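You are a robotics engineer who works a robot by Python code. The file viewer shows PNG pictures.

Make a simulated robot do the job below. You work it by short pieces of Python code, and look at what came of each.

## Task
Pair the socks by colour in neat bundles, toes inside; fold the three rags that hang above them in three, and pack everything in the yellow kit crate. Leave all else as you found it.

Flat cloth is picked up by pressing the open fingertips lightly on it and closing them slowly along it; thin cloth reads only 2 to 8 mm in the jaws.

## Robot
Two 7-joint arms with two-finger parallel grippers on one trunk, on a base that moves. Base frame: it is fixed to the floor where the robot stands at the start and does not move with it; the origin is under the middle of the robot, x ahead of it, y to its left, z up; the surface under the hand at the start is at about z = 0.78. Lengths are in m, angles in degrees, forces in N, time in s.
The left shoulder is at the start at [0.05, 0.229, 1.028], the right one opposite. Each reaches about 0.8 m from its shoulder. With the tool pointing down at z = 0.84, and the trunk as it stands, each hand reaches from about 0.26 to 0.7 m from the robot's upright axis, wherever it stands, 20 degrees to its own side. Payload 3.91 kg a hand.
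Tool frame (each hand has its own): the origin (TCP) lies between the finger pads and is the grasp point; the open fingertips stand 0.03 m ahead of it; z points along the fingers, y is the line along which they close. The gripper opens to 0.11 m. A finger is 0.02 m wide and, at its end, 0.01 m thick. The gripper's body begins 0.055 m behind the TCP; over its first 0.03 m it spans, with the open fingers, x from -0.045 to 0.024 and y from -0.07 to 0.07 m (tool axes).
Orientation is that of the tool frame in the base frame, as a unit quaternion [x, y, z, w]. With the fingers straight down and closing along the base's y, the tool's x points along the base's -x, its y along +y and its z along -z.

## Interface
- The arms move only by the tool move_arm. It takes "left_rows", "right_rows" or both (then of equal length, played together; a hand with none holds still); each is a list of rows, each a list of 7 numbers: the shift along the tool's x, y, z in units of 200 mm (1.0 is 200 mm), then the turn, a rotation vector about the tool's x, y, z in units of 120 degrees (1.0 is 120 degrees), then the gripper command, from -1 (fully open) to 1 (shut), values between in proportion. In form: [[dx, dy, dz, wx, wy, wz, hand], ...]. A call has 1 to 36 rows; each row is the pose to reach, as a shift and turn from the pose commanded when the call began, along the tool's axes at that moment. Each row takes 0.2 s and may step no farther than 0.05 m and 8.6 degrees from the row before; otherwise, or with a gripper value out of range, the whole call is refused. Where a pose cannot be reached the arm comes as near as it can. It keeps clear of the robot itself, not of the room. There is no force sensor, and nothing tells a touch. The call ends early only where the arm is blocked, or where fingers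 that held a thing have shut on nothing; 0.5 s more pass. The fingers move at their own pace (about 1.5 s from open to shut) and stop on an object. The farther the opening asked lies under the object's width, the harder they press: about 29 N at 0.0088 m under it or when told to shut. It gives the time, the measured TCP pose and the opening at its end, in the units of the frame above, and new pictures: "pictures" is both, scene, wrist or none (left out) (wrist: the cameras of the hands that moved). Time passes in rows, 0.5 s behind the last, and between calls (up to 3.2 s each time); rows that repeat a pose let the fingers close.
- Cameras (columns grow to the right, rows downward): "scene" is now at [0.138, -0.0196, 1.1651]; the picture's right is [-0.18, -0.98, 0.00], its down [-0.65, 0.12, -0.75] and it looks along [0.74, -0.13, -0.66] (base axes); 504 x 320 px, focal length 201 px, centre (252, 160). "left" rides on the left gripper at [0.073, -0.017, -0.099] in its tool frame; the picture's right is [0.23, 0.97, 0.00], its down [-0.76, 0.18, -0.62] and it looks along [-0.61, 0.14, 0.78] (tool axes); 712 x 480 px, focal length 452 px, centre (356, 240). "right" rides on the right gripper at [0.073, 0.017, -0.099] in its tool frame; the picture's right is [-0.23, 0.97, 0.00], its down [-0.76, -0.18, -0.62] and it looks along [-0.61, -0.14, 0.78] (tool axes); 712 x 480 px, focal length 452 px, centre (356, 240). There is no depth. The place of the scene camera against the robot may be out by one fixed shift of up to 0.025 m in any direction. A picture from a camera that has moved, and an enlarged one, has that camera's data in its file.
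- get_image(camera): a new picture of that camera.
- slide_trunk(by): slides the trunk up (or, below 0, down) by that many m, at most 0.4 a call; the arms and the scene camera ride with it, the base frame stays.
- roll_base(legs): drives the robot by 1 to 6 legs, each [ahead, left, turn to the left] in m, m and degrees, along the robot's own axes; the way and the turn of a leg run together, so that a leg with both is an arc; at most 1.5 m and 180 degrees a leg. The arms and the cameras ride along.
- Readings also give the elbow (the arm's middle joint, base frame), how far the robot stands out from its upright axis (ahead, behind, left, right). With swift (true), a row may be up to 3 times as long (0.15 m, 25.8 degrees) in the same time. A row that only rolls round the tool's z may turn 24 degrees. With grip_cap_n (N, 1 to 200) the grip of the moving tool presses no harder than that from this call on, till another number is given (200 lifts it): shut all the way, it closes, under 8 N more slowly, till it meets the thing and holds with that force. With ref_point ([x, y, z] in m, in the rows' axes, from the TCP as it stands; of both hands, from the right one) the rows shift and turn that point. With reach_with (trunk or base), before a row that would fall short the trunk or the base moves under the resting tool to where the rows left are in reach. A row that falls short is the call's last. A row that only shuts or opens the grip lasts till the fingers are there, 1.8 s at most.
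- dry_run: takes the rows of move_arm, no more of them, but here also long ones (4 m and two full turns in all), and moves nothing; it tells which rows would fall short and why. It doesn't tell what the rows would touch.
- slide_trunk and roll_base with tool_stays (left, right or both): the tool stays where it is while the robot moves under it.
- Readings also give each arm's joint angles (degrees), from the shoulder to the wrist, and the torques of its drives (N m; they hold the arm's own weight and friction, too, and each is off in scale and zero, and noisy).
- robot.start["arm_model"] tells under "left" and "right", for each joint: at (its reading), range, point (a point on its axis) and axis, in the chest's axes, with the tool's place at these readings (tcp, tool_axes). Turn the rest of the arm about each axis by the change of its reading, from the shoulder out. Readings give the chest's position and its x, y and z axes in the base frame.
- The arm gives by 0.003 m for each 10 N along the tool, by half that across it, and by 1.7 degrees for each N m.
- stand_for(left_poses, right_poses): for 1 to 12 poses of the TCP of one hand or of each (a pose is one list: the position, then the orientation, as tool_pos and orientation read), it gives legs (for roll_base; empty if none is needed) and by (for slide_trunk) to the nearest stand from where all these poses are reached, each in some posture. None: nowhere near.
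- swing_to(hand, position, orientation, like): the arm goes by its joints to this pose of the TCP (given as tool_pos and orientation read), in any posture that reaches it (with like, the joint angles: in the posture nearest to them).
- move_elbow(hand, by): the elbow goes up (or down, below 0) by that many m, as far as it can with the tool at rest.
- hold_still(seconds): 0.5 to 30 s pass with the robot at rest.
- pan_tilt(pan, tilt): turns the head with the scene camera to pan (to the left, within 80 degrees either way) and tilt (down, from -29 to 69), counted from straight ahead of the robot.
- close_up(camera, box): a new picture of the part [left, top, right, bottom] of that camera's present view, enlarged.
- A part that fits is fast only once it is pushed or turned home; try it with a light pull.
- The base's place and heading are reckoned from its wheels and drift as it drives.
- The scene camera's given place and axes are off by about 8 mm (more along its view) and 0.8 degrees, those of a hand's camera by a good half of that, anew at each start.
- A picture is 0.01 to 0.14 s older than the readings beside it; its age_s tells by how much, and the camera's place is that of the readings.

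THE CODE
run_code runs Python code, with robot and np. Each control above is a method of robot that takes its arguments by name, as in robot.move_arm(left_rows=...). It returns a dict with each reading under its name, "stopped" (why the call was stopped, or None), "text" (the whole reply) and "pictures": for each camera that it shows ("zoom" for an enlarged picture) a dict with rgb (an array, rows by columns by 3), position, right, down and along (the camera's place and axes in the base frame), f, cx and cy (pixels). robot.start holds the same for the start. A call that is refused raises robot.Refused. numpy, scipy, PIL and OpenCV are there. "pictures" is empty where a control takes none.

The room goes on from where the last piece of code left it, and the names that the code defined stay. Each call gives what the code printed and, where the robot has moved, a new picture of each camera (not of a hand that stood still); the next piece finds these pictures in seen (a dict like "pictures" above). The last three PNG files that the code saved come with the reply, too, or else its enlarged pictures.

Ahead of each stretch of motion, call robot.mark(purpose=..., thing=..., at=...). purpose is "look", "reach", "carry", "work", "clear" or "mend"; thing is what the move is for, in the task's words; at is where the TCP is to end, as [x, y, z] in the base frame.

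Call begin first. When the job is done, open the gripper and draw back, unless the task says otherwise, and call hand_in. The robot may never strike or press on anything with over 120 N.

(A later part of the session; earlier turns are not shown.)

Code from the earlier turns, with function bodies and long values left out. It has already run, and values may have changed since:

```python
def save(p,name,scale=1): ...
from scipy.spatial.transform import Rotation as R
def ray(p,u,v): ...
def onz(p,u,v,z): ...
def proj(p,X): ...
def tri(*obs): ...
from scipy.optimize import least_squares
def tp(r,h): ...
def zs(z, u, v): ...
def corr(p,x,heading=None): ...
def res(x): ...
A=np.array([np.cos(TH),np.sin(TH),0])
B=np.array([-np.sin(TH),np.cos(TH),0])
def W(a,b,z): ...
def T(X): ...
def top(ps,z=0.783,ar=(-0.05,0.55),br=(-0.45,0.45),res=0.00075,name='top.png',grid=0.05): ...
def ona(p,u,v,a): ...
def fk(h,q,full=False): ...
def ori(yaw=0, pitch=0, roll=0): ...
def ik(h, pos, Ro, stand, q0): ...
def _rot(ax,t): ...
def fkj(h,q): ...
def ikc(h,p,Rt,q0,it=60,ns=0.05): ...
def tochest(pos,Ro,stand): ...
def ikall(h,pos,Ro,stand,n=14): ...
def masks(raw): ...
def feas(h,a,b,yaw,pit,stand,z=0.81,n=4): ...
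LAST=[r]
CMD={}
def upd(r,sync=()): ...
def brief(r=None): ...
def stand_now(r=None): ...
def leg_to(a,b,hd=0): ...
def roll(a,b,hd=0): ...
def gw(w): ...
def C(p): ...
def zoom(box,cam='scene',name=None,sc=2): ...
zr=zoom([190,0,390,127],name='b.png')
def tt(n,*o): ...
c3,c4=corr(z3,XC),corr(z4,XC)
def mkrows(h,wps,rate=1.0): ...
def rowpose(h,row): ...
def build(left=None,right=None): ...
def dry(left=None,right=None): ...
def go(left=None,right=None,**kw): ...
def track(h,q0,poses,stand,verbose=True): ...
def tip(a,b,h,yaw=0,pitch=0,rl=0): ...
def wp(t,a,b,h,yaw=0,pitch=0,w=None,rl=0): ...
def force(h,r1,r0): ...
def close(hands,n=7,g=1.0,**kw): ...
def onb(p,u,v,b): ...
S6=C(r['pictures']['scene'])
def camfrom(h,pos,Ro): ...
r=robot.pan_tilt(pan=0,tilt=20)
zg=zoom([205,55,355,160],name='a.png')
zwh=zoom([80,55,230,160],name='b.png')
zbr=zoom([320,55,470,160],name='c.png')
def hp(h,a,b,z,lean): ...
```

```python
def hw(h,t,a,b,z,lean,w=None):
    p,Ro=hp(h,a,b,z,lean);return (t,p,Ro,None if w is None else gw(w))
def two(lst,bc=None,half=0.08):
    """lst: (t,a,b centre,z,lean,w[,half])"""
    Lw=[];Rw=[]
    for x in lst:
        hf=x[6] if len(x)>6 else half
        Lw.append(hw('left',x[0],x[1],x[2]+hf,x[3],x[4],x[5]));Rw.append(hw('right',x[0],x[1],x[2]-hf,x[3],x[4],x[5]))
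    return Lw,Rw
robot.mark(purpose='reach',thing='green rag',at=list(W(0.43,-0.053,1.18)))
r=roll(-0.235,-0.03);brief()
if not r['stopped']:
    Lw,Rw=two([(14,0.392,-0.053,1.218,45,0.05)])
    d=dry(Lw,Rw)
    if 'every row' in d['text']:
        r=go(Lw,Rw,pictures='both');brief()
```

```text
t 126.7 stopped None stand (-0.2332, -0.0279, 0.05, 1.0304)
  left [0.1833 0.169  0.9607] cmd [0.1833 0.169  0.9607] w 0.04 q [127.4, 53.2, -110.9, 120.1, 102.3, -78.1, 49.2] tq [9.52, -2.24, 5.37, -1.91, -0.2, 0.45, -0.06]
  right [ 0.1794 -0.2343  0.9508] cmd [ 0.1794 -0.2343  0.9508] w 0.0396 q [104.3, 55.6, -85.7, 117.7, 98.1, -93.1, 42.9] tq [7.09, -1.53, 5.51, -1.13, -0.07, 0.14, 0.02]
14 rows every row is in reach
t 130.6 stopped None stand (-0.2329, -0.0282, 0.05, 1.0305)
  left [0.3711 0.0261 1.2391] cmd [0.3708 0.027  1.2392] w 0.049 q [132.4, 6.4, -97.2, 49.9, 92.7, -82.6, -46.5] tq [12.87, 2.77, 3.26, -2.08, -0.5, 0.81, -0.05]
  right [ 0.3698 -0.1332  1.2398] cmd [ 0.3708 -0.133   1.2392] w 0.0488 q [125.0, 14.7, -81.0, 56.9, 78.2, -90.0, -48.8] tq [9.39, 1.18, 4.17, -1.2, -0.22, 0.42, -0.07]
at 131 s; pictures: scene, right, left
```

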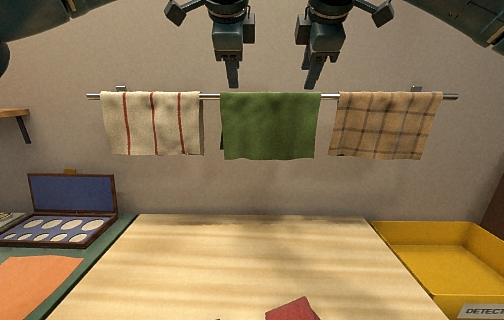

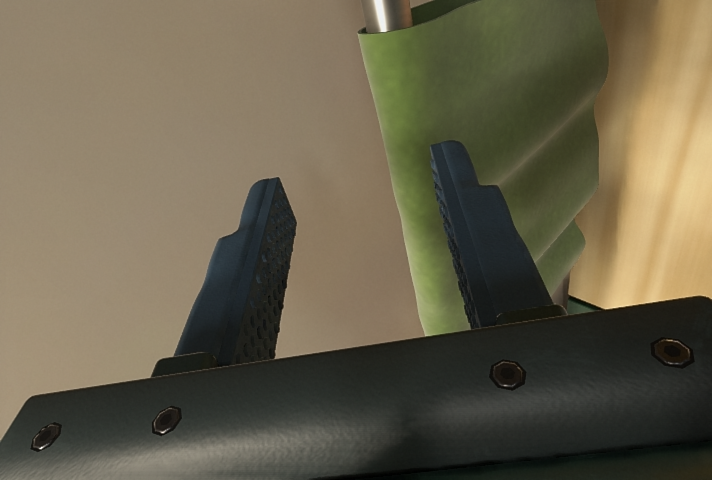

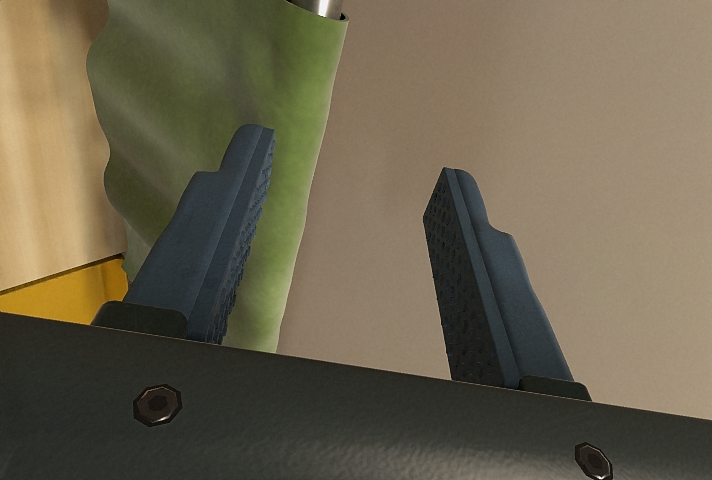

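```python
PR,PL=r['pictures']['right'],r['pictures']['left'];S9=C(r['pictures']['scene'])
def az(p,u,v):
    o,d=ray(p,u,v);o=T(o);d=np.array([d@A,d@B,d[2]]);return o[[0,2]],d[[0,2]]/np.hypot(d[0],d[2])
def atz(p,u,v,z):
    o,d=az(p,u,v);return round(float(o[0]+d[0]*(z-o[1])/d[1]),4),round(float(np.degrees(np.arctan2(d[1],d[0]))),2)
za=zoom([300,0,460,100],'right',name='a.png',sc=1);zb=zoom([240,0,400,100],'left',name='b.png',sc=1)
zs_=zoom([185,70,355,175],name='c.png')
print('right',az(PR,386,5)[0],[atz(PR,u,v,1.181) for u,v in [(361,3),(411,3),(358,32),(426,335)]])
print('left',az(PL,320,5)[0],[atz(PL,u,v,1.181) for u,v in [(290,0),(343,3),(349,20),(277,350)]])
```

```text
right [0.2875 1.2967] [(0.4118, -42.96), (0.3898, -48.52), (0.4163, -41.94), (0.4132, -42.62)]
left [0.289  1.2976] [(0.3873, -49.86), (0.41, -43.93), (0.4146, -42.87), (0.4112, -43.65)]
at 131 s; pictures: a.png, b.png, c.png
```

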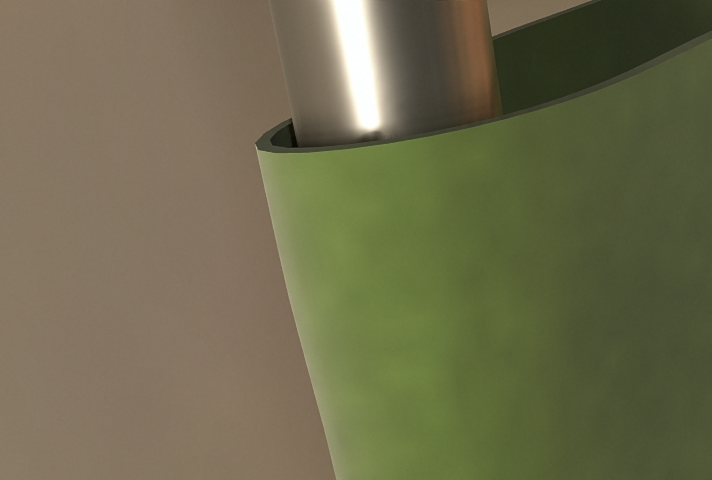

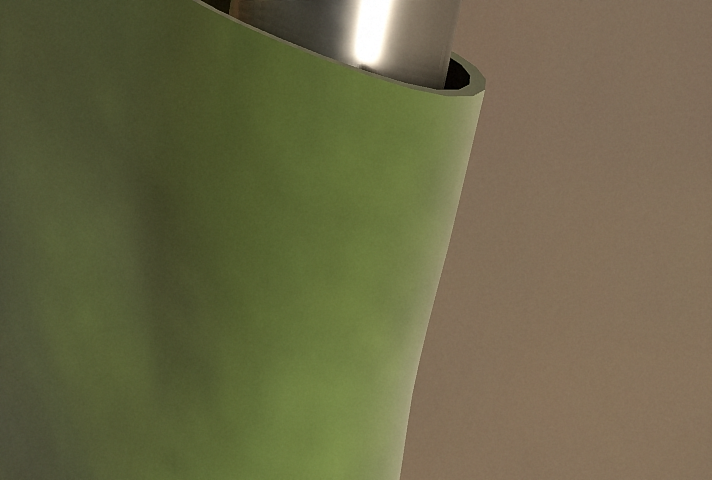

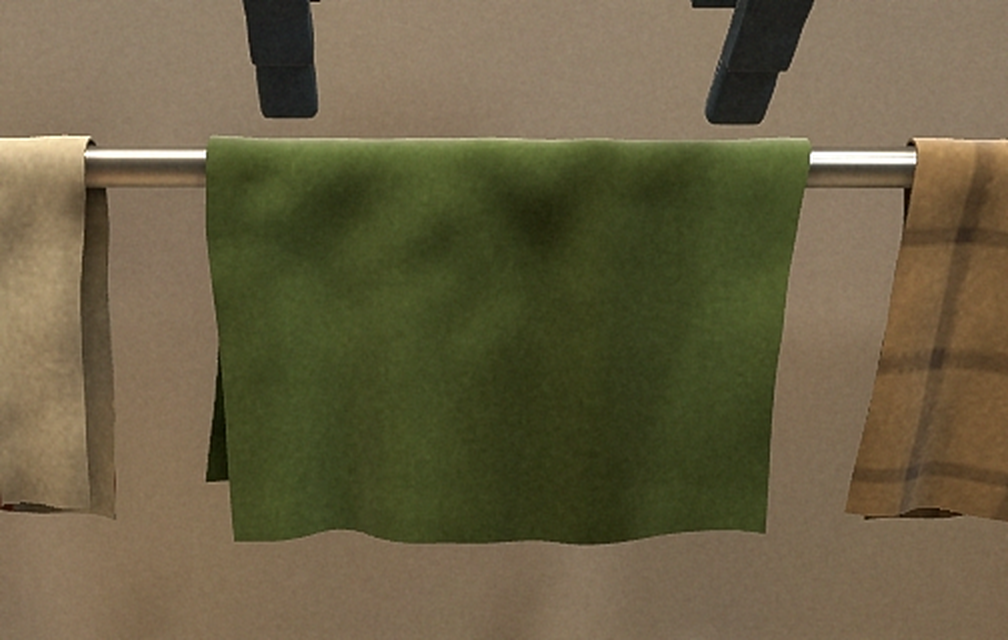

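```python
AR,ZR=0.402,1.179
print('rail',ona(zs_,75,75,AR),ona(zs_,75,94,AR))
print('top',ona(zs_,104,68,AR),ona(zs_,405,70,AR))
print('front hem',[ona(zs_,u,v,AR-0.008) for u,v in [(117,270),(170,265),(215,271),(295,272),(383,266)]])
print('back hem',ona(zs_,103,240,AR+0.012))
tt('hem L',(zs_,117,270),(zg,124,296),(S6,356,47))
for nm,P_,pts_ in (('R',PR,[(608,65),(597,115),(598,185),(585,245)]),('L',PL,[(87,65),(107,150),(105,185),(125,255)])):
    print(nm,[atz(P_,u,v,1.02)[0] for u,v in pts_])
```

```text
rail [0.402  0.09   1.1894] [0.402  0.091  1.1749]
top [0.402  0.0666 1.1946] [ 0.402  -0.1696  1.1934]
front hem [array([0.394 , 0.0629, 1.0279]), array([0.394 , 0.0165, 1.0329]), array([ 0.394 , -0.0226,  1.0277]), array([ 0.394 , -0.092 ,  1.0273]), array([ 0.394 , -0.1673,  1.0335])]
back hem [0.414  0.0775 1.049 ]
hem L [0.4062 0.0651 1.0225] [0.0009, 0.0017, 0.0025]
R [0.3906, 0.3938, 0.3883, 0.3925]
L [0.3829, 0.3881, 0.3841, 0.3919]
at 131 s; pictures: none, as the robot has not moved
```

```python
for h,P_,pp in (('right',PR,[(278,178),(431,144)]),('left',PL,[(274,129),(445,168)])):
    p,Ro=tp(r,h)
    for u,v in pp:
        o,dv=ray(P_,u,v);ot=Ro.inv().apply(o-p);dt=Ro.inv().apply(dv);print(h,ot+dt*(0.03-ot[2])/dt[2])
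RAIL={'left':np.array([0.4005,1.179]),'right':np.array([0.4023,1.179])}
def rail2(lst,bc,half=0.08,lean=45):
    """lst: (t, depth of tips past the rail, n of upper pad (None: centred), opening commanded, opening for the geometry)"""
    dv=np.array([np.sin(np.radians(lean)),-np.cos(np.radians(lean))]);nv=np.array([-dv[1],dv[0]]);out=[]
    for h,sg in (('left',1),('right',-1)):
        w_=[]
        for t,d,npad,w,*wg in lst:
            wg=wg[0] if wg else w
            c=RAIL[h]+d*dv+(0 if npad is None else npad-wg/2)*nv
            w_.append(hw(h,t,c[0],bc+sg*half,c[1],lean,w))
        out.append(w_)
    return out
BC=-0.0515
Lw,Rw=rail2([(3,-0.005,0.019,0.075),(8,0.068,0.017,0.075)],BC)
r=go(Lw,Rw,pictures='both');brief();RF=r
```

```text
right [ 0.0052 -0.0242  0.03  ]
right [0.006 0.026 0.03 ]
left [ 0.0093 -0.0276  0.03  ]
left [0.0084 0.028  0.03  ]
t 132.8 stopped None stand (-0.2329, -0.0282, 0.05, 1.0314)
  left [0.4132 0.0283 1.1373] cmd [0.4129 0.0285 1.1376] w 0.0751 q [124.2, 10.2, -103.2, 59.7, 88.1, -71.7, -38.8] tq [15.45, 2.32, 4.38, -2.15, -0.57, 0.66, -0.12]
  right [ 0.4141 -0.1322  1.1378] cmd [ 0.4147 -0.1315  1.1376] w 0.0749 q [114.9, 18.3, -85.3, 64.9, 73.1, -80.3, -43.0] tq [10.49, 0.57, 5.24, -0.89, -0.32, 0.34, 0.04]
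at 133 s; pictures: scene, right, left
```

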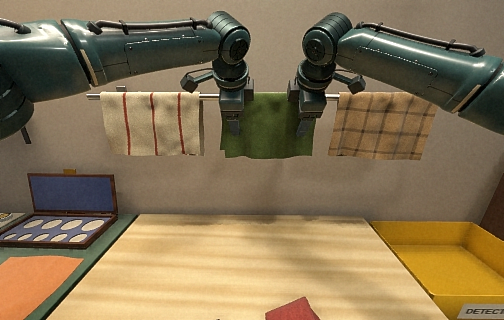

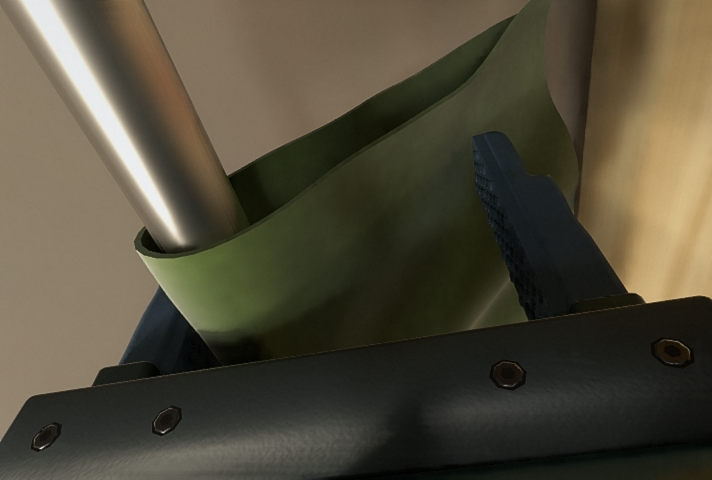

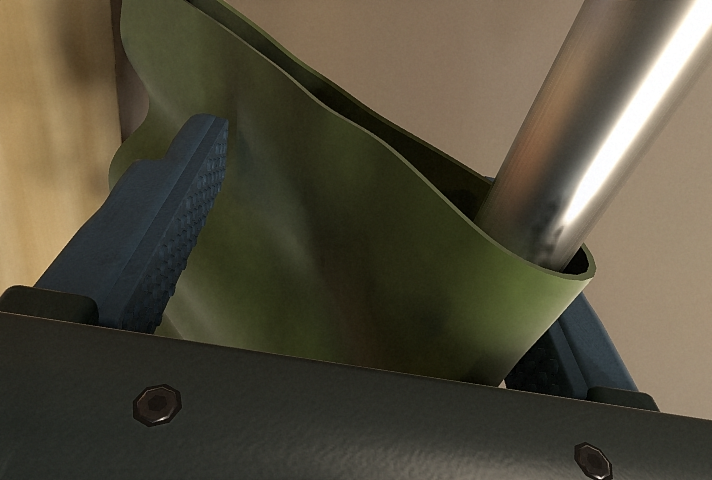

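```python
OBS={'right':[(-0.055,192,196),(0.055,530,124),(-0.0226,283,177),(0.0226,426,147),(-0.0244,278,178),(0.0244,431,144),(0.0375,473,137)],
     'left':[(-0.055,165,105),(0.055,540,189),(-0.0226,282,131),(0.0226,437,168),(-0.0245,274,129),(0.0245,445,168),(-0.0375,228,120)]}
WO={}
for h in OBS:
    P_=r['pictures'][h];p,Ro=tp(r,h)
    def f(x):
        q=dict(P_);q['position']=P_['position']+Ro.apply(x)
        return np.concatenate([proj(q,p+Ro.apply([0.007,y,0.03]))-[u,v] for y,u,v in OBS[h]])
    s_=least_squares(f,np.zeros(3));WO[h]=s_.x;print(h,s_.x,np.abs(s_.fun).max())
def CW(P_,h):
    M=np.array([P_['right'],P_['down'],P_['along']]).T
    c0=camfrom(h,np.zeros(3),R.identity());M0=np.array([c0['right'],c0['down'],c0['along']]).T
    q=dict(P_);q['position']=np.array(P_['position'])+M@M0.T@WO[h];return q
def fitrail(obs):
    def f(x):
        out=[]
        for P_,u,v,sg in obs:
            o,d=az(P_,u,v);out.append(sg*((o-x[:2])@np.array([-d[1],d[0]]))-x[2])
        return np.array(out)*1000
    s_=least_squares(f,[0.4,1.18,0.008]);return s_.x,s_.fun
R1,R2=CW(PR,'right'),CW(r['pictures']['right'],'right');L1,L2=CW(PL,'left'),CW(r['pictures']['left'],'left')
print(fitrail([(R1,361,3,1),(R1,411,3,-1),(R2,70,102,1),(R2,150,232,1),(R2,143,0,-1),(R2,222,162,-1)]))
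print(fitrail([(L1,343,3,1),(L1,293,1,-1),(L2,712,50,1),(L2,590,230,1),(L2,583,0,-1),(L2,497,178,-1)]))
```

```text
right [ 0.0007 -0.0009  0.0016] 2.1373263873776978
left [-0.0081  0.0013  0.0128] 3.0442213156584614
(array([0.4075, 1.175 , 0.0079]), array([ 0.2411,  0.2998, -0.3335,  0.0814, -0.38  ,  0.0912]))
(array([0.4094, 1.1722, 0.0079]), array([-0.0242, -0.0336, -0.1524,  0.1782,  0.118 , -0.086 ]))
at 133 s; pictures: none, as the robot has not moved
```

```python
RAIL={'left':np.array([0.4094,1.1722]),'right':np.array([0.4075,1.175])}
robot.mark(purpose='work',thing='green rag',at=list(W(0.40,-0.053,1.18)))
Lw,Rw=rail2([(2,0.068,0.014,0.075),(4,0.068,0.0065,0.075),(8,0.04,0.0065,0.075)],BC)
r=go(Lw,Rw,pictures='both');brief();print(force('left',r,RF),force('right',r,RF))
zs_=zoom([185,70,355,195],name='c.png')
```

```text
t 134.8 stopped None stand (-0.2329, -0.0282, 0.05, 1.0307)
  left [0.3959 0.0288 1.1436] cmd [0.3946 0.0285 1.1432] w 0.0758 q [125.9, 12.1, -102.2, 64.3, 87.8, -73.6, -36.4] tq [13.42, 1.14, 4.06, -1.01, 0.18, 0.03, -0.03]
  right [ 0.3939 -0.1331  1.147 ] cmd [ 0.3927 -0.1315  1.146 ] w 0.076 q [117.0, 20.3, -85.6, 69.4, 74.8, -82.5, -40.6] tq [9.15, -0.95, 4.41, -0.18, 0.28, -0.24, -0.01]
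[3.5382 0.0335 3.9396] [ 3.2153 -0.3635  3.1462]
at 135 s; pictures: scene, right, left, c.png
```

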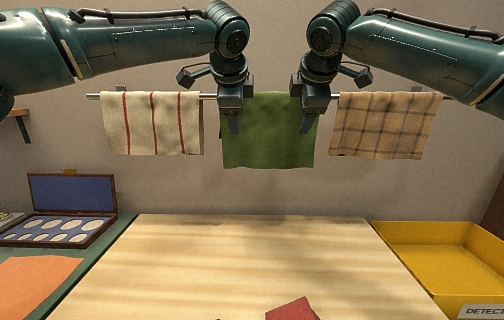

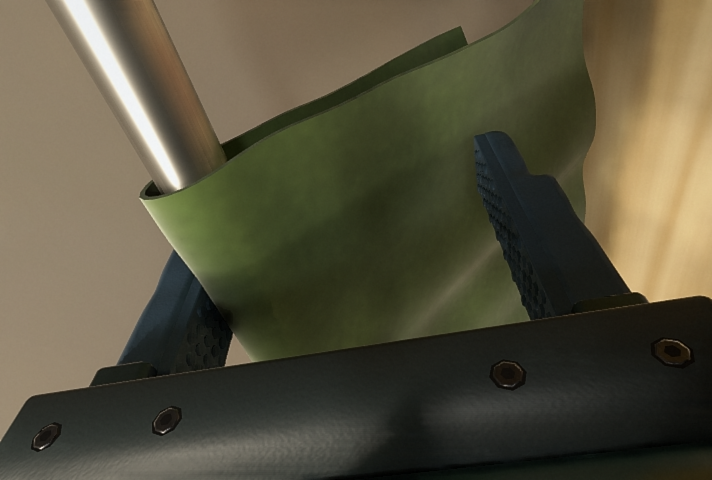

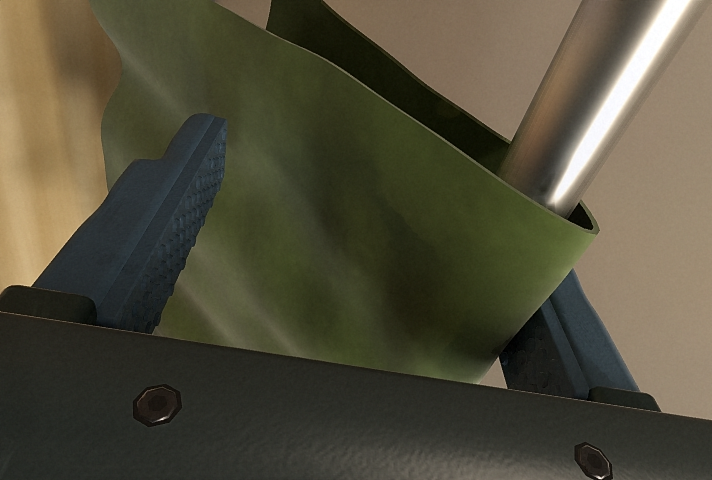

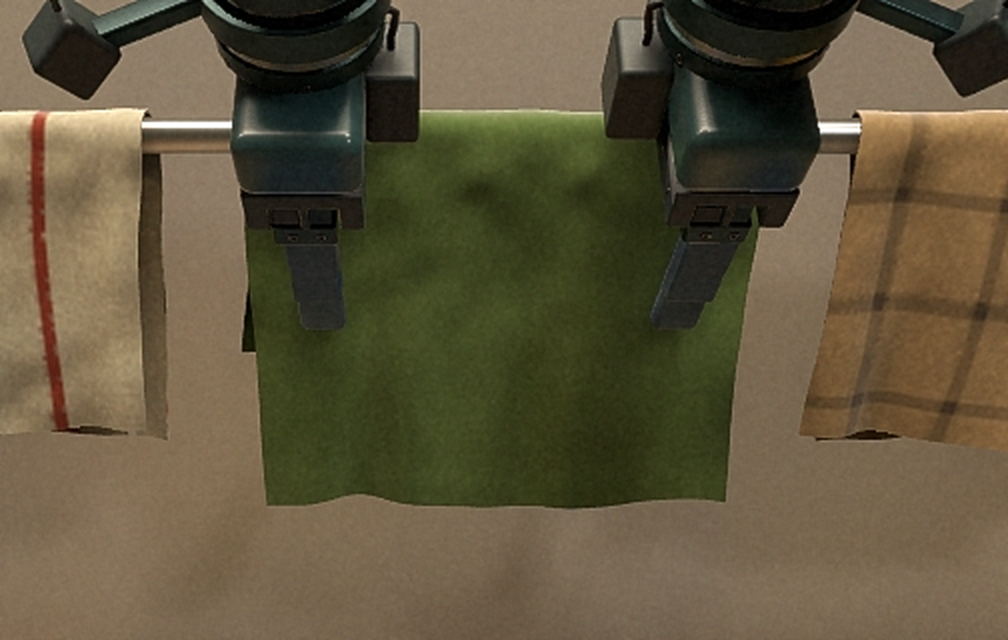

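```python
print('back',ona(zs_,122,175.5,0.418),'front',ona(zs_,134,252,0.398),ona(zs_,362,250,0.398),'rail',ona(zs_,95,68,0.408))
Lw,Rw=rail2([(4,0.011,0.0065,0.075),(9,0.011,0.0075,0.021)],BC)
r=go(Lw,Rw,pictures='both',grip_cap_n=7);brief();print(force('left',r,RF),force('right',r,RF))
zs_=zoom([185,70,355,195],name='c.png')
```

```text
back [0.418  0.0779 1.0773] front [0.398  0.0662 1.0012] [ 0.398  -0.168   1.0056] rail [0.408  0.0955 1.1825]
t 138.1 stopped None stand (-0.2329, -0.0282, 0.05, 1.0307)
  left [0.3941 0.0275 1.1838] cmd [0.3938 0.0285 1.1835] w 0.0549 q [127.6, 9.2, -99.5, 56.7, 89.5, -77.1, -41.8] tq [14.15, 2.01, 3.99, -2.73, -0.53, 0.62, -0.18]
  right [ 0.391  -0.1326  1.1871] cmd [ 0.3919 -0.1315  1.1863] w 0.0572 q [120.0, 17.1, -83.4, 62.3, 76.2, -85.4, -45.0] tq [9.93, -0.08, 4.74, -0.57, -0.31, 0.37, 0.11]
[-1.4751  0.0629  1.6863] [-0.7735 -0.5511  0.8945]
at 138 s; pictures: scene, right, left, c.png
```

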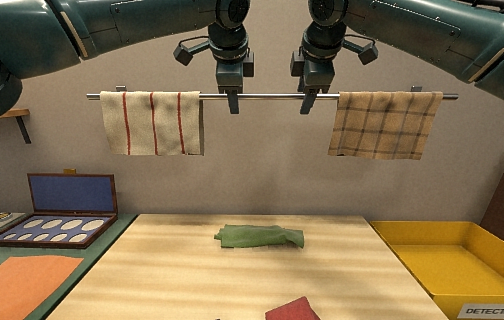

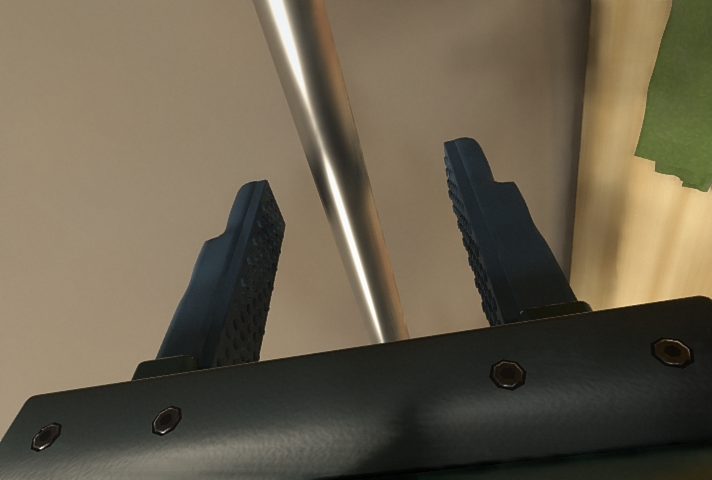

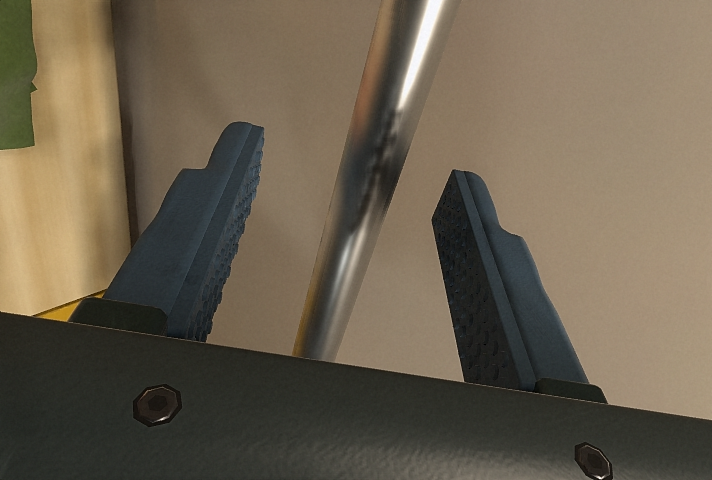

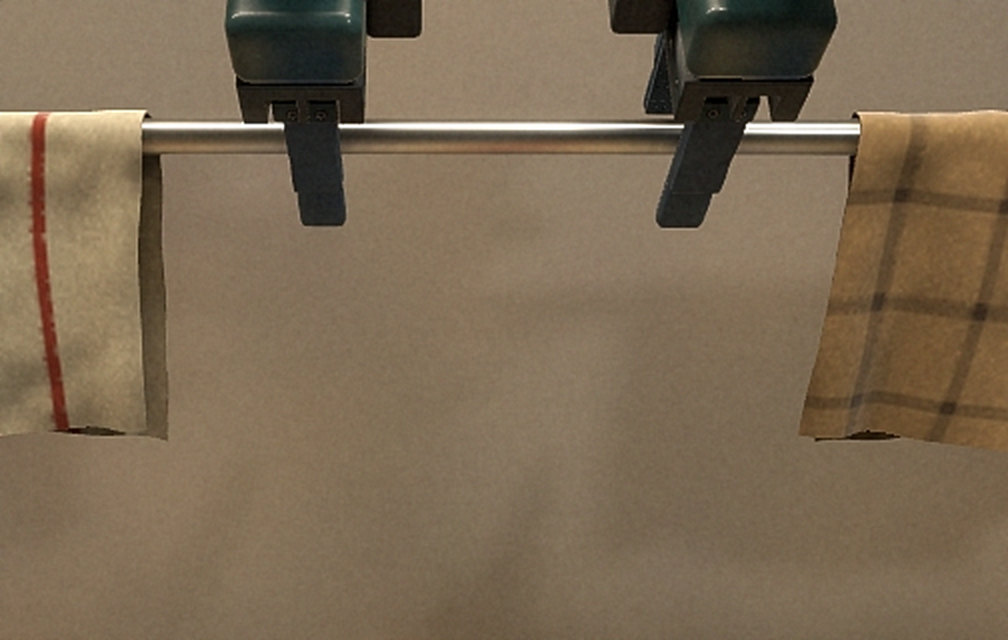

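```python
zt_=zoom([200,200,320,276],name='a.png')
zl=zoom([0,0,200,200],'left',name='b.png',sc=1.2)
zr_=zoom([540,0,712,220],'right',name='c.png',sc=1.2)
print([T(onz(zt_,u,v,0.785)) for u,v in [(60,160),(435,190),(430,130),(100,105)]])
```

```text
[array([0.3836, 0.1029, 0.785 ]), array([ 0.3607, -0.1552,  0.785 ]), array([ 0.4208, -0.1646,  0.785 ]), array([0.444 , 0.0839, 0.785 ])]
at 140 s; pictures: a.png, b.png, c.png
```

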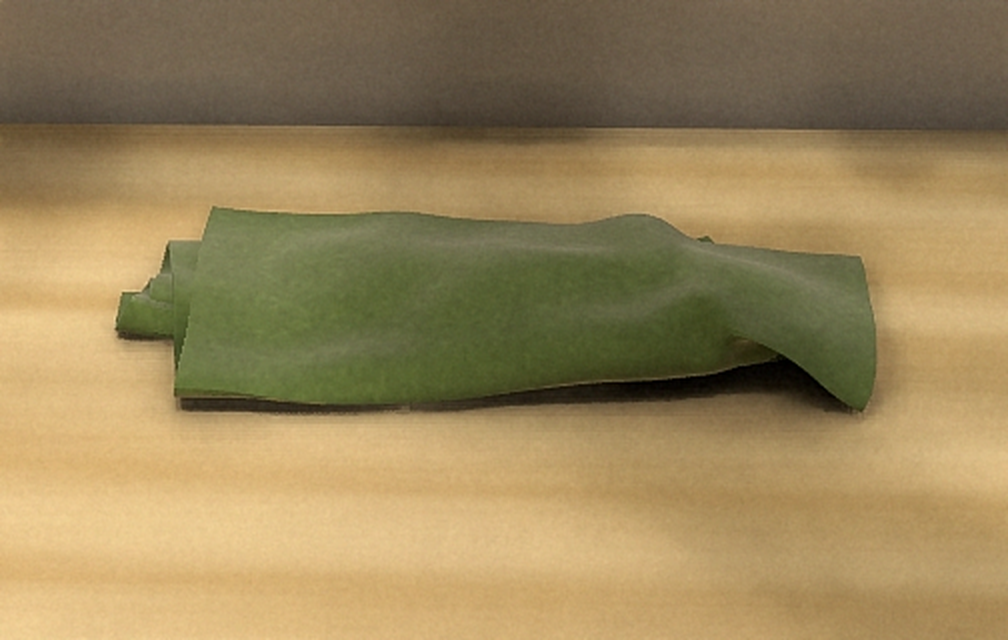

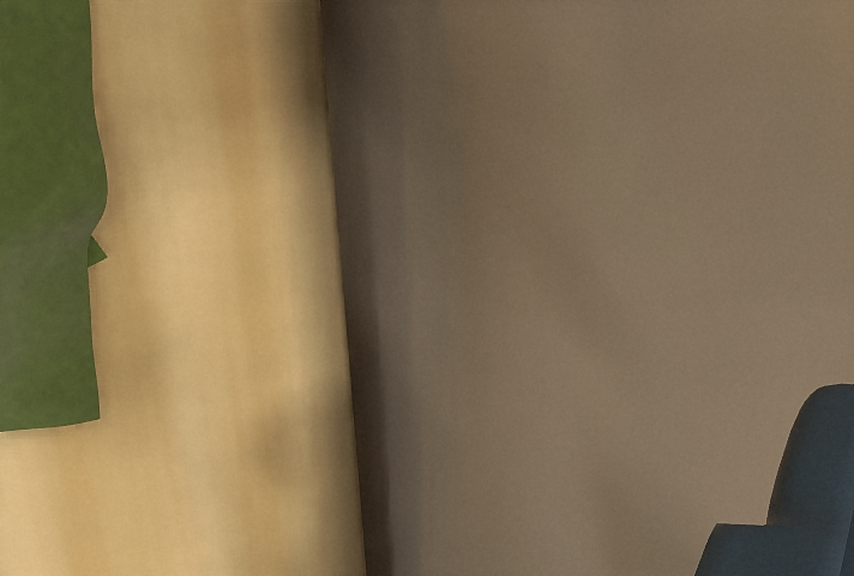

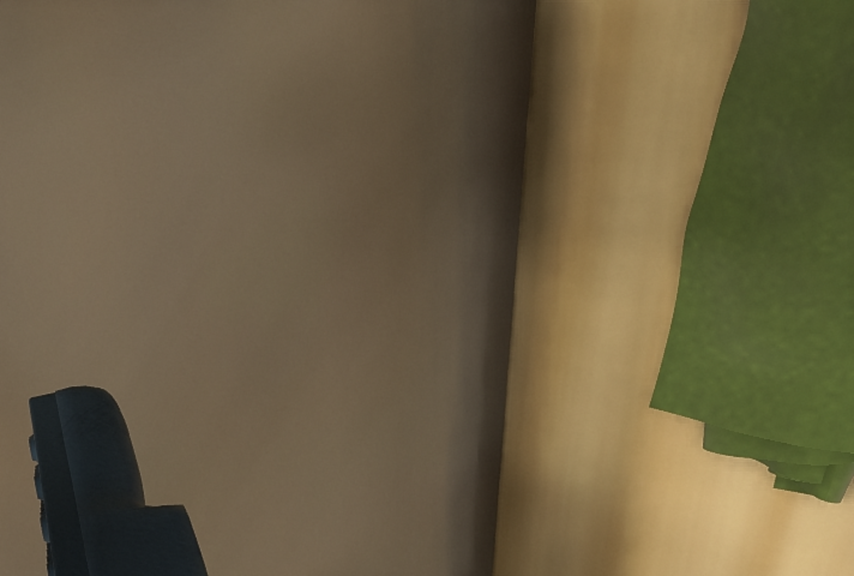

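```python
robot.mark(purpose='mend',thing='green rag',at=list(W(0.35,-0.035,0.88)))
Lw,Rw=two([(3,0.36,-0.05,1.205,45,0.056),(6,0.32,-0.045,1.12,35,0.05,0.09),(13,0.355,-0.04,0.865,15,0.04,0.11)])
d=dry(Lw,Rw)
if 'every row' in d['text']:
    r=go(Lw,Rw,pictures='both',grip_cap_n=200);brief()
    zt_=zoom([200,200,320,276],name='a.png')
```

```text
13 rows every row is in reach
t 143.8 stopped None stand (-0.2329, -0.0282, 0.05, 1.0308)
  left [0.3471 0.0693 0.8939] cmd [0.3472 0.07   0.894 ] w 0.0396 q [107.4, 20.9, -108.7, 77.5, 96.1, -73.1, -34.5] tq [15.7, 0.89, 5.36, -1.45, -0.25, 0.36, -0.06]
  right [ 0.3466 -0.1505  0.8945] cmd [ 0.3472 -0.15    0.894 ] w 0.0398 q [96.5, 26.5, -91.4, 79.6, 83.0, -83.5, -36.3] tq [10.83, -0.67, 6.26, -1.06, -0.04, 0.05, 0.02]
at 144 s; pictures: scene, right, left, a.png
```

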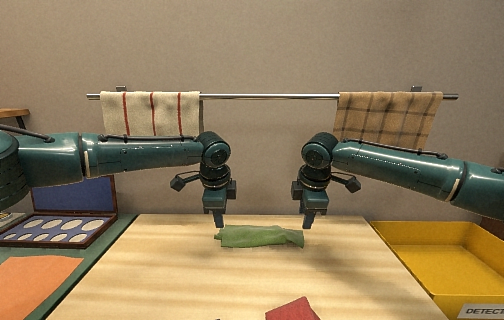

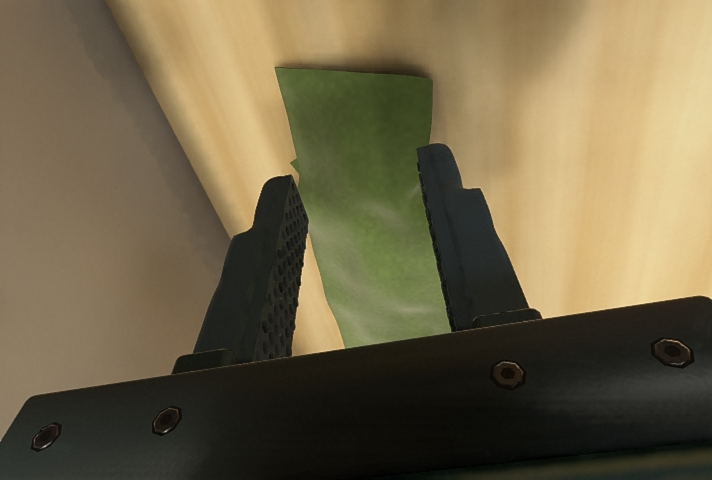

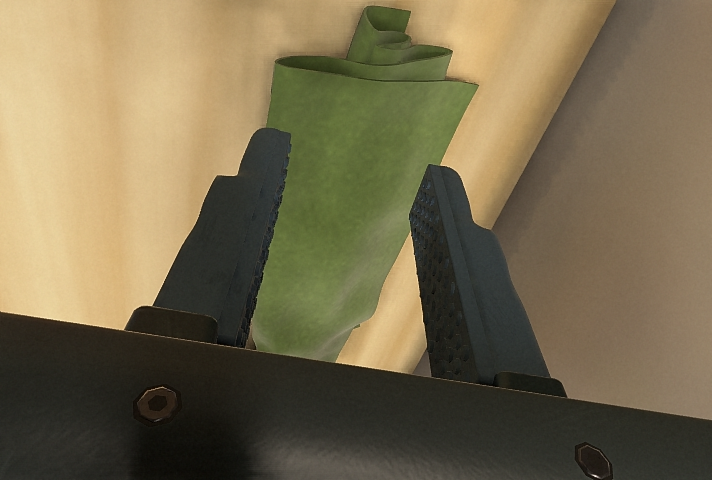

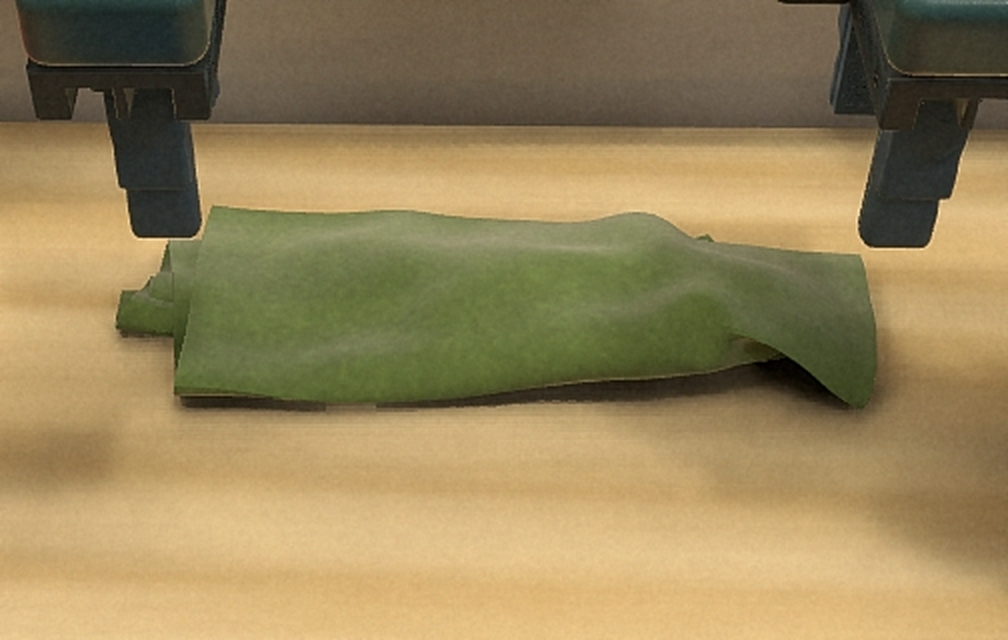

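```python
GL,GRt=CW(r['pictures']['left'],'left'),CW(r['pictures']['right'],'right')
tt('hem L',(GL,479,85),(zt_,106,103.5))
tt('fold L',(GL,275,60),(zt_,87.5,196))
tt('fold2 L',(GL,452,51),(zt_,84,120.5))
tt('hem R',(GRt,275,67),(zt_,430.5,128))
tt('fold R',(GRt,432,79),(zt_,432,204))
tt('tab',(GRt,291,162),(zt_,354,118),(GL,360,326))
zl=zoom([250,0,510,175],'left',name='a.png',sc=1.4)
_=top([GL],z=0.792,br=(-0.2,0.14),ar=(0.3,0.48),res=0.0003,name='b.png',grid=0.02)
_=top([GRt],z=0.792,br=(-0.2,0.14),ar=(0.3,0.48),res=0.0003,name='c.png',grid=0.02)
```

```text
hem L [0.4302 0.0769 0.7964] [0.0003, 0.0003]
fold L [0.3386 0.0751 0.7958] [0.0003, 0.0003]
fold2 L [0.4102 0.0897 0.7972] [0.0002, 0.0002]
hem R [ 0.4155 -0.1652  0.7881] [0.0025, 0.0025]
fold R [ 0.3424 -0.1502  0.7884] [0.0017, 0.0017]
tab [ 0.4275 -0.1108  0.7823] [0.0023, 0.0053, 0.0041]
at 144 s; pictures: a.png, b.png, c.png
```

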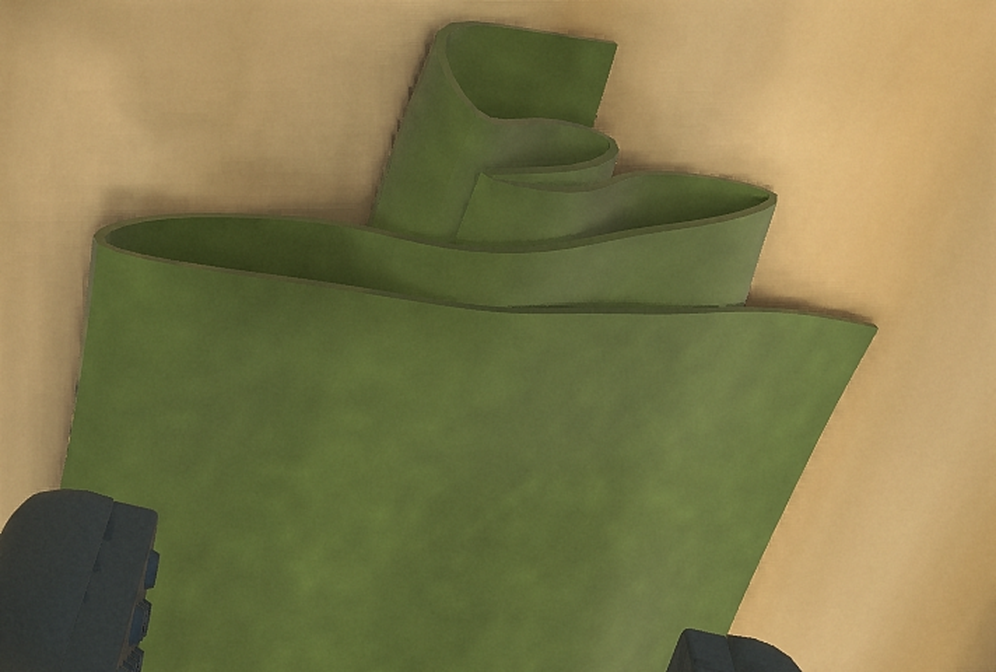

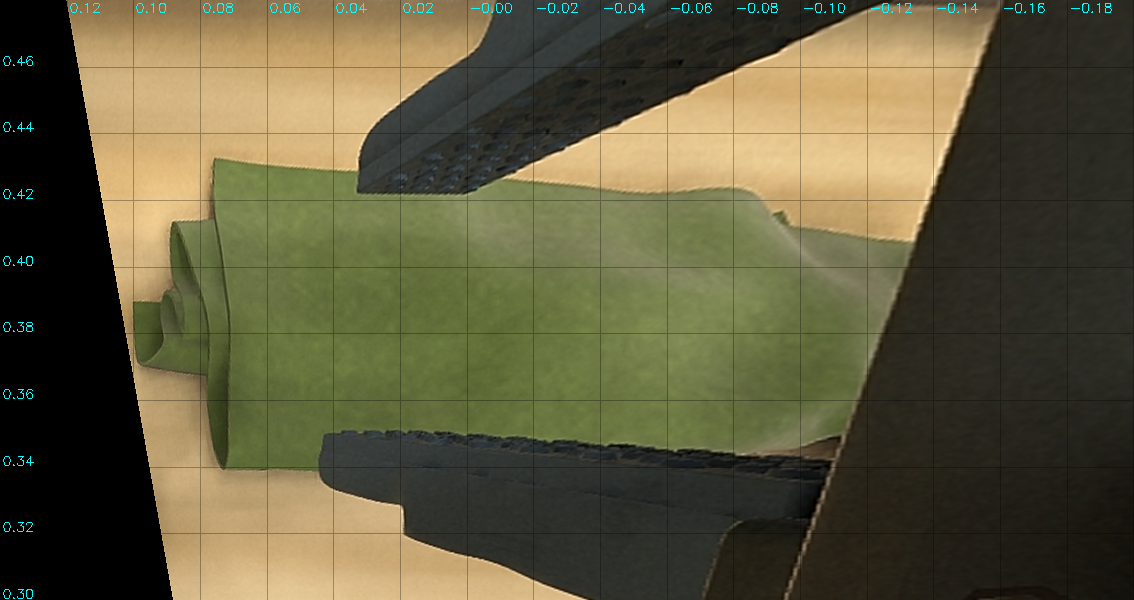

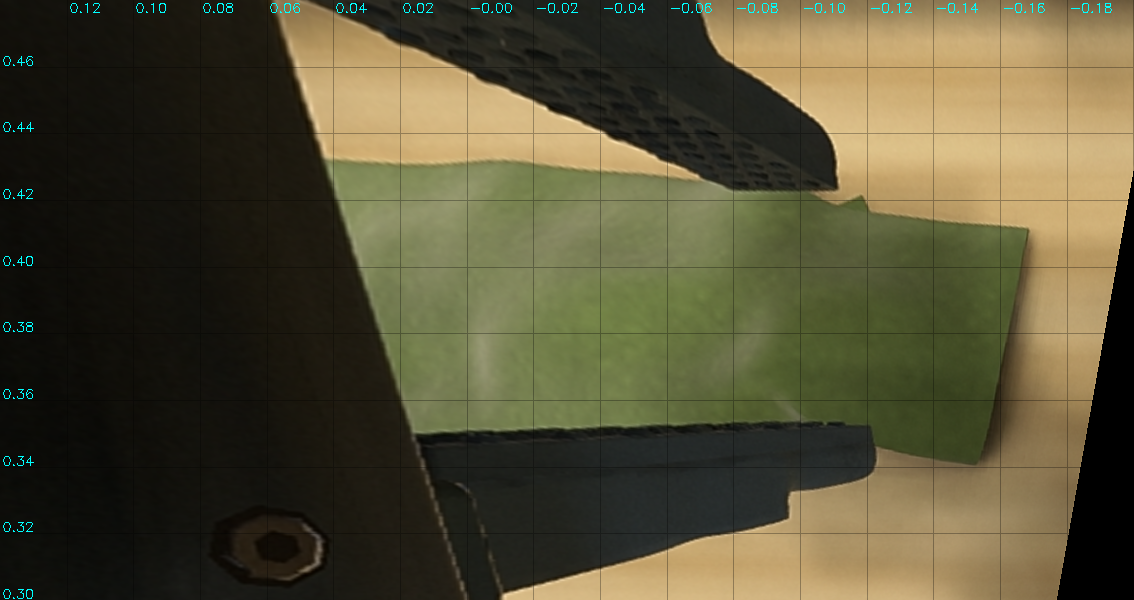

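```python
robot.mark(purpose='mend',thing='green rag',at=list(W(0.345,-0.04,0.81)))
Lw=[hw('left',4,0.341,0.047,0.815,8,0.031),hw('left',7,0.341,0.047,0.7825,8,0.031)]
Rw=[hw('right',4,0.349,-0.13,0.815,8,0.036),hw('right',7,0.349,-0.13,0.7825,8,0.036)]
r0=LAST[0]
r=go(Lw,Rw,pictures='both');brief();print(force('left',r,r0),force('right',r,r0))
```

```text
t 145.6 stopped None stand (-0.2329, -0.0282, 0.05, 1.0309)
  left [0.3367 0.047  0.8117] cmd [0.3368 0.047  0.8122] w 0.0307 q [98.6, 15.8, -110.5, 71.8, 97.0, -70.9, -35.3] tq [15.83, 0.94, 5.13, -0.79, -0.21, 0.39, -0.05]
  right [ 0.3444 -0.1306  0.8131] cmd [ 0.3448 -0.13    0.8122] w 0.0368 q [89.3, 20.9, -94.5, 71.6, 84.4, -80.3, -38.3] tq [10.32, 0.07, 5.14, 0.51, -0.07, 0.09, 0.05]
[0.2745 0.1717 0.0165] [-0.0097  0.1119  1.5647]
at 146 s; pictures: scene, right, left
```

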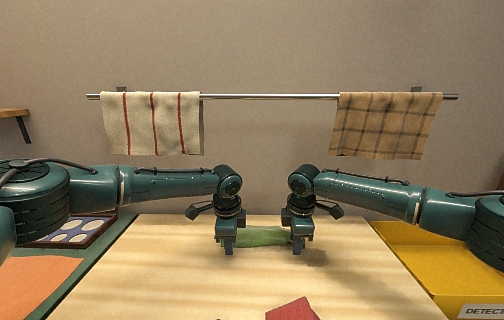

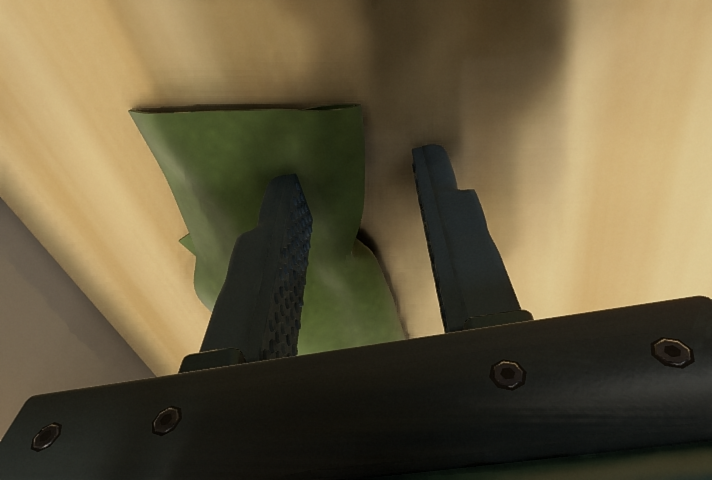

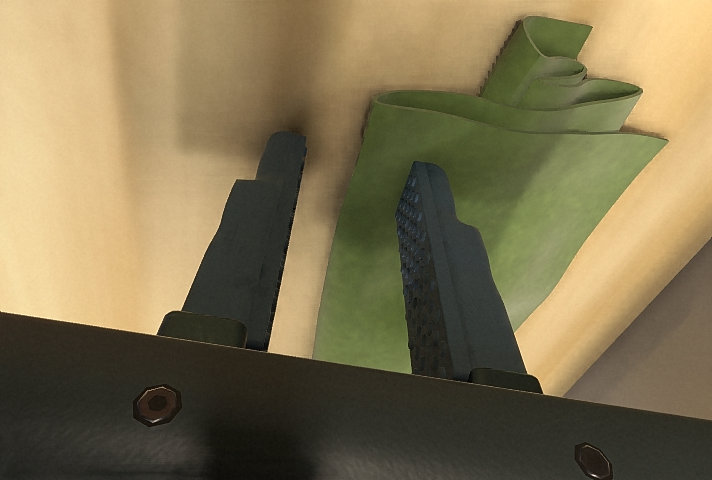

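```python
Lw=[hw('left',2,0.3415,0.047,0.7795,8,0.031),hw('left',7,0.349,0.047,0.7775,7,0.0),hw('left',8,0.349,0.047,0.7775,7,0.0)]
Rw=[hw('right',2,0.3495,-0.13,0.781,8,0.036),hw('right',7,0.358,-0.13,0.7785,7,0.0),hw('right',8,0.358,-0.13,0.7785,7,0.0)]
r=go(Lw,Rw,pictures='both');brief();print(force('left',r,r0),force('right',r,r0))
```

```text
t 147.3 stopped None stand (-0.2329, -0.0282, 0.05, 1.0309)
  left [0.3448 0.0471 0.8087] cmd [0.3453 0.047  0.8073] w 0.0068 q [97.3, 14.3, -109.7, 67.4, 98.2, -72.0, -38.4] tq [14.43, 0.64, 4.12, -0.77, -0.22, 0.38, -0.03]
  right [ 0.3539 -0.1302  0.8114] cmd [ 0.3543 -0.13    0.8083] w 0.0072 q [88.8, 19.1, -94.1, 67.1, 85.3, -80.7, -41.0] tq [9.43, -0.04, 4.43, 0.37, -0.01, -0.01, 0.07]
[-0.1342  0.2162  3.0153] [0.3142 0.2803 3.2313]
at 147 s; pictures: scene, right, left
```

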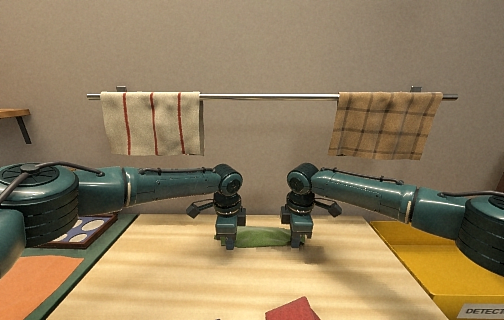

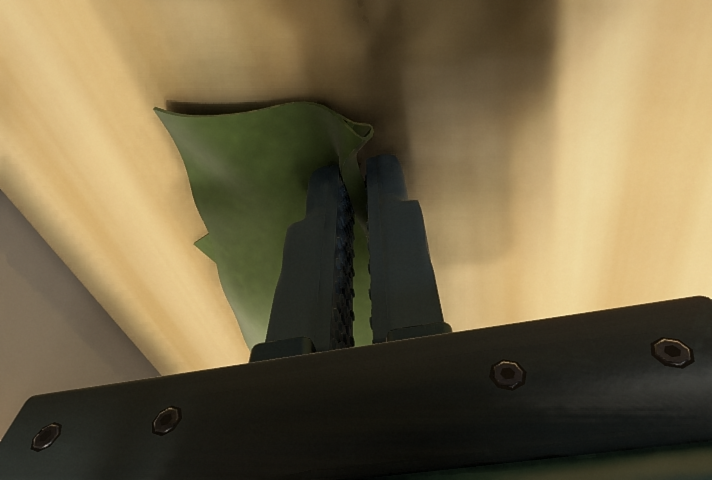

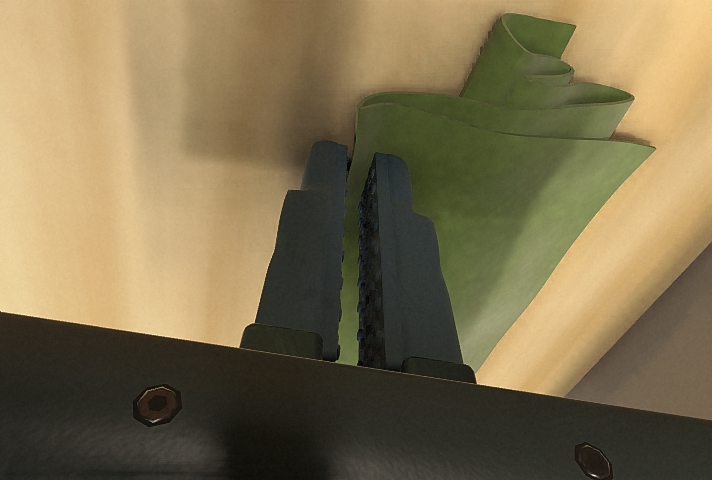

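```python
def two2(lst,bl,br):
    return [hw('left',t,a,bl+db,z,ln,w) for t,a,db,z,ln,w in lst],[hw('right',t,a,br+db,z,ln,w) for t,a,db,z,ln,w in lst]
Lw=[hw('left',2,0.349,0.047,0.81,9),hw('left',6,0.335,0.049,0.94,18),hw('left',10,0.315,0.05,1.06,25)]
Rw=[hw('right',2,0.357,-0.13,0.81,9),hw('right',6,0.336,-0.131,0.94,18),hw('right',10,0.315,-0.131,1.06,25)]
r=go(Lw,Rw,pictures='both');brief()
zt_=zoom([170,120,370,260],name='a.png')
```

```text
t 150.6 stopped None stand (-0.2329, -0.0282, 0.05, 1.03)
  left [0.3025 0.0497 1.0873] cmd [0.3023 0.05   1.0872] w 0.0018 q [126.5, 21.2, -100.4, 81.1, 101.6, -85.5, -31.6] tq [12.94, 0.2, 4.73, -2.22, -0.49, 0.46, -0.08]
  right [ 0.3021 -0.132   1.0871] cmd [ 0.3023 -0.131   1.0872] w 0.0069 q [115.0, 25.8, -83.3, 83.6, 89.1, -96.4, -32.1] tq [8.52, -0.62, 5.3, -1.77, -0.21, 0.2, -0.03]
at 151 s; pictures: scene, right, left, a.png
```

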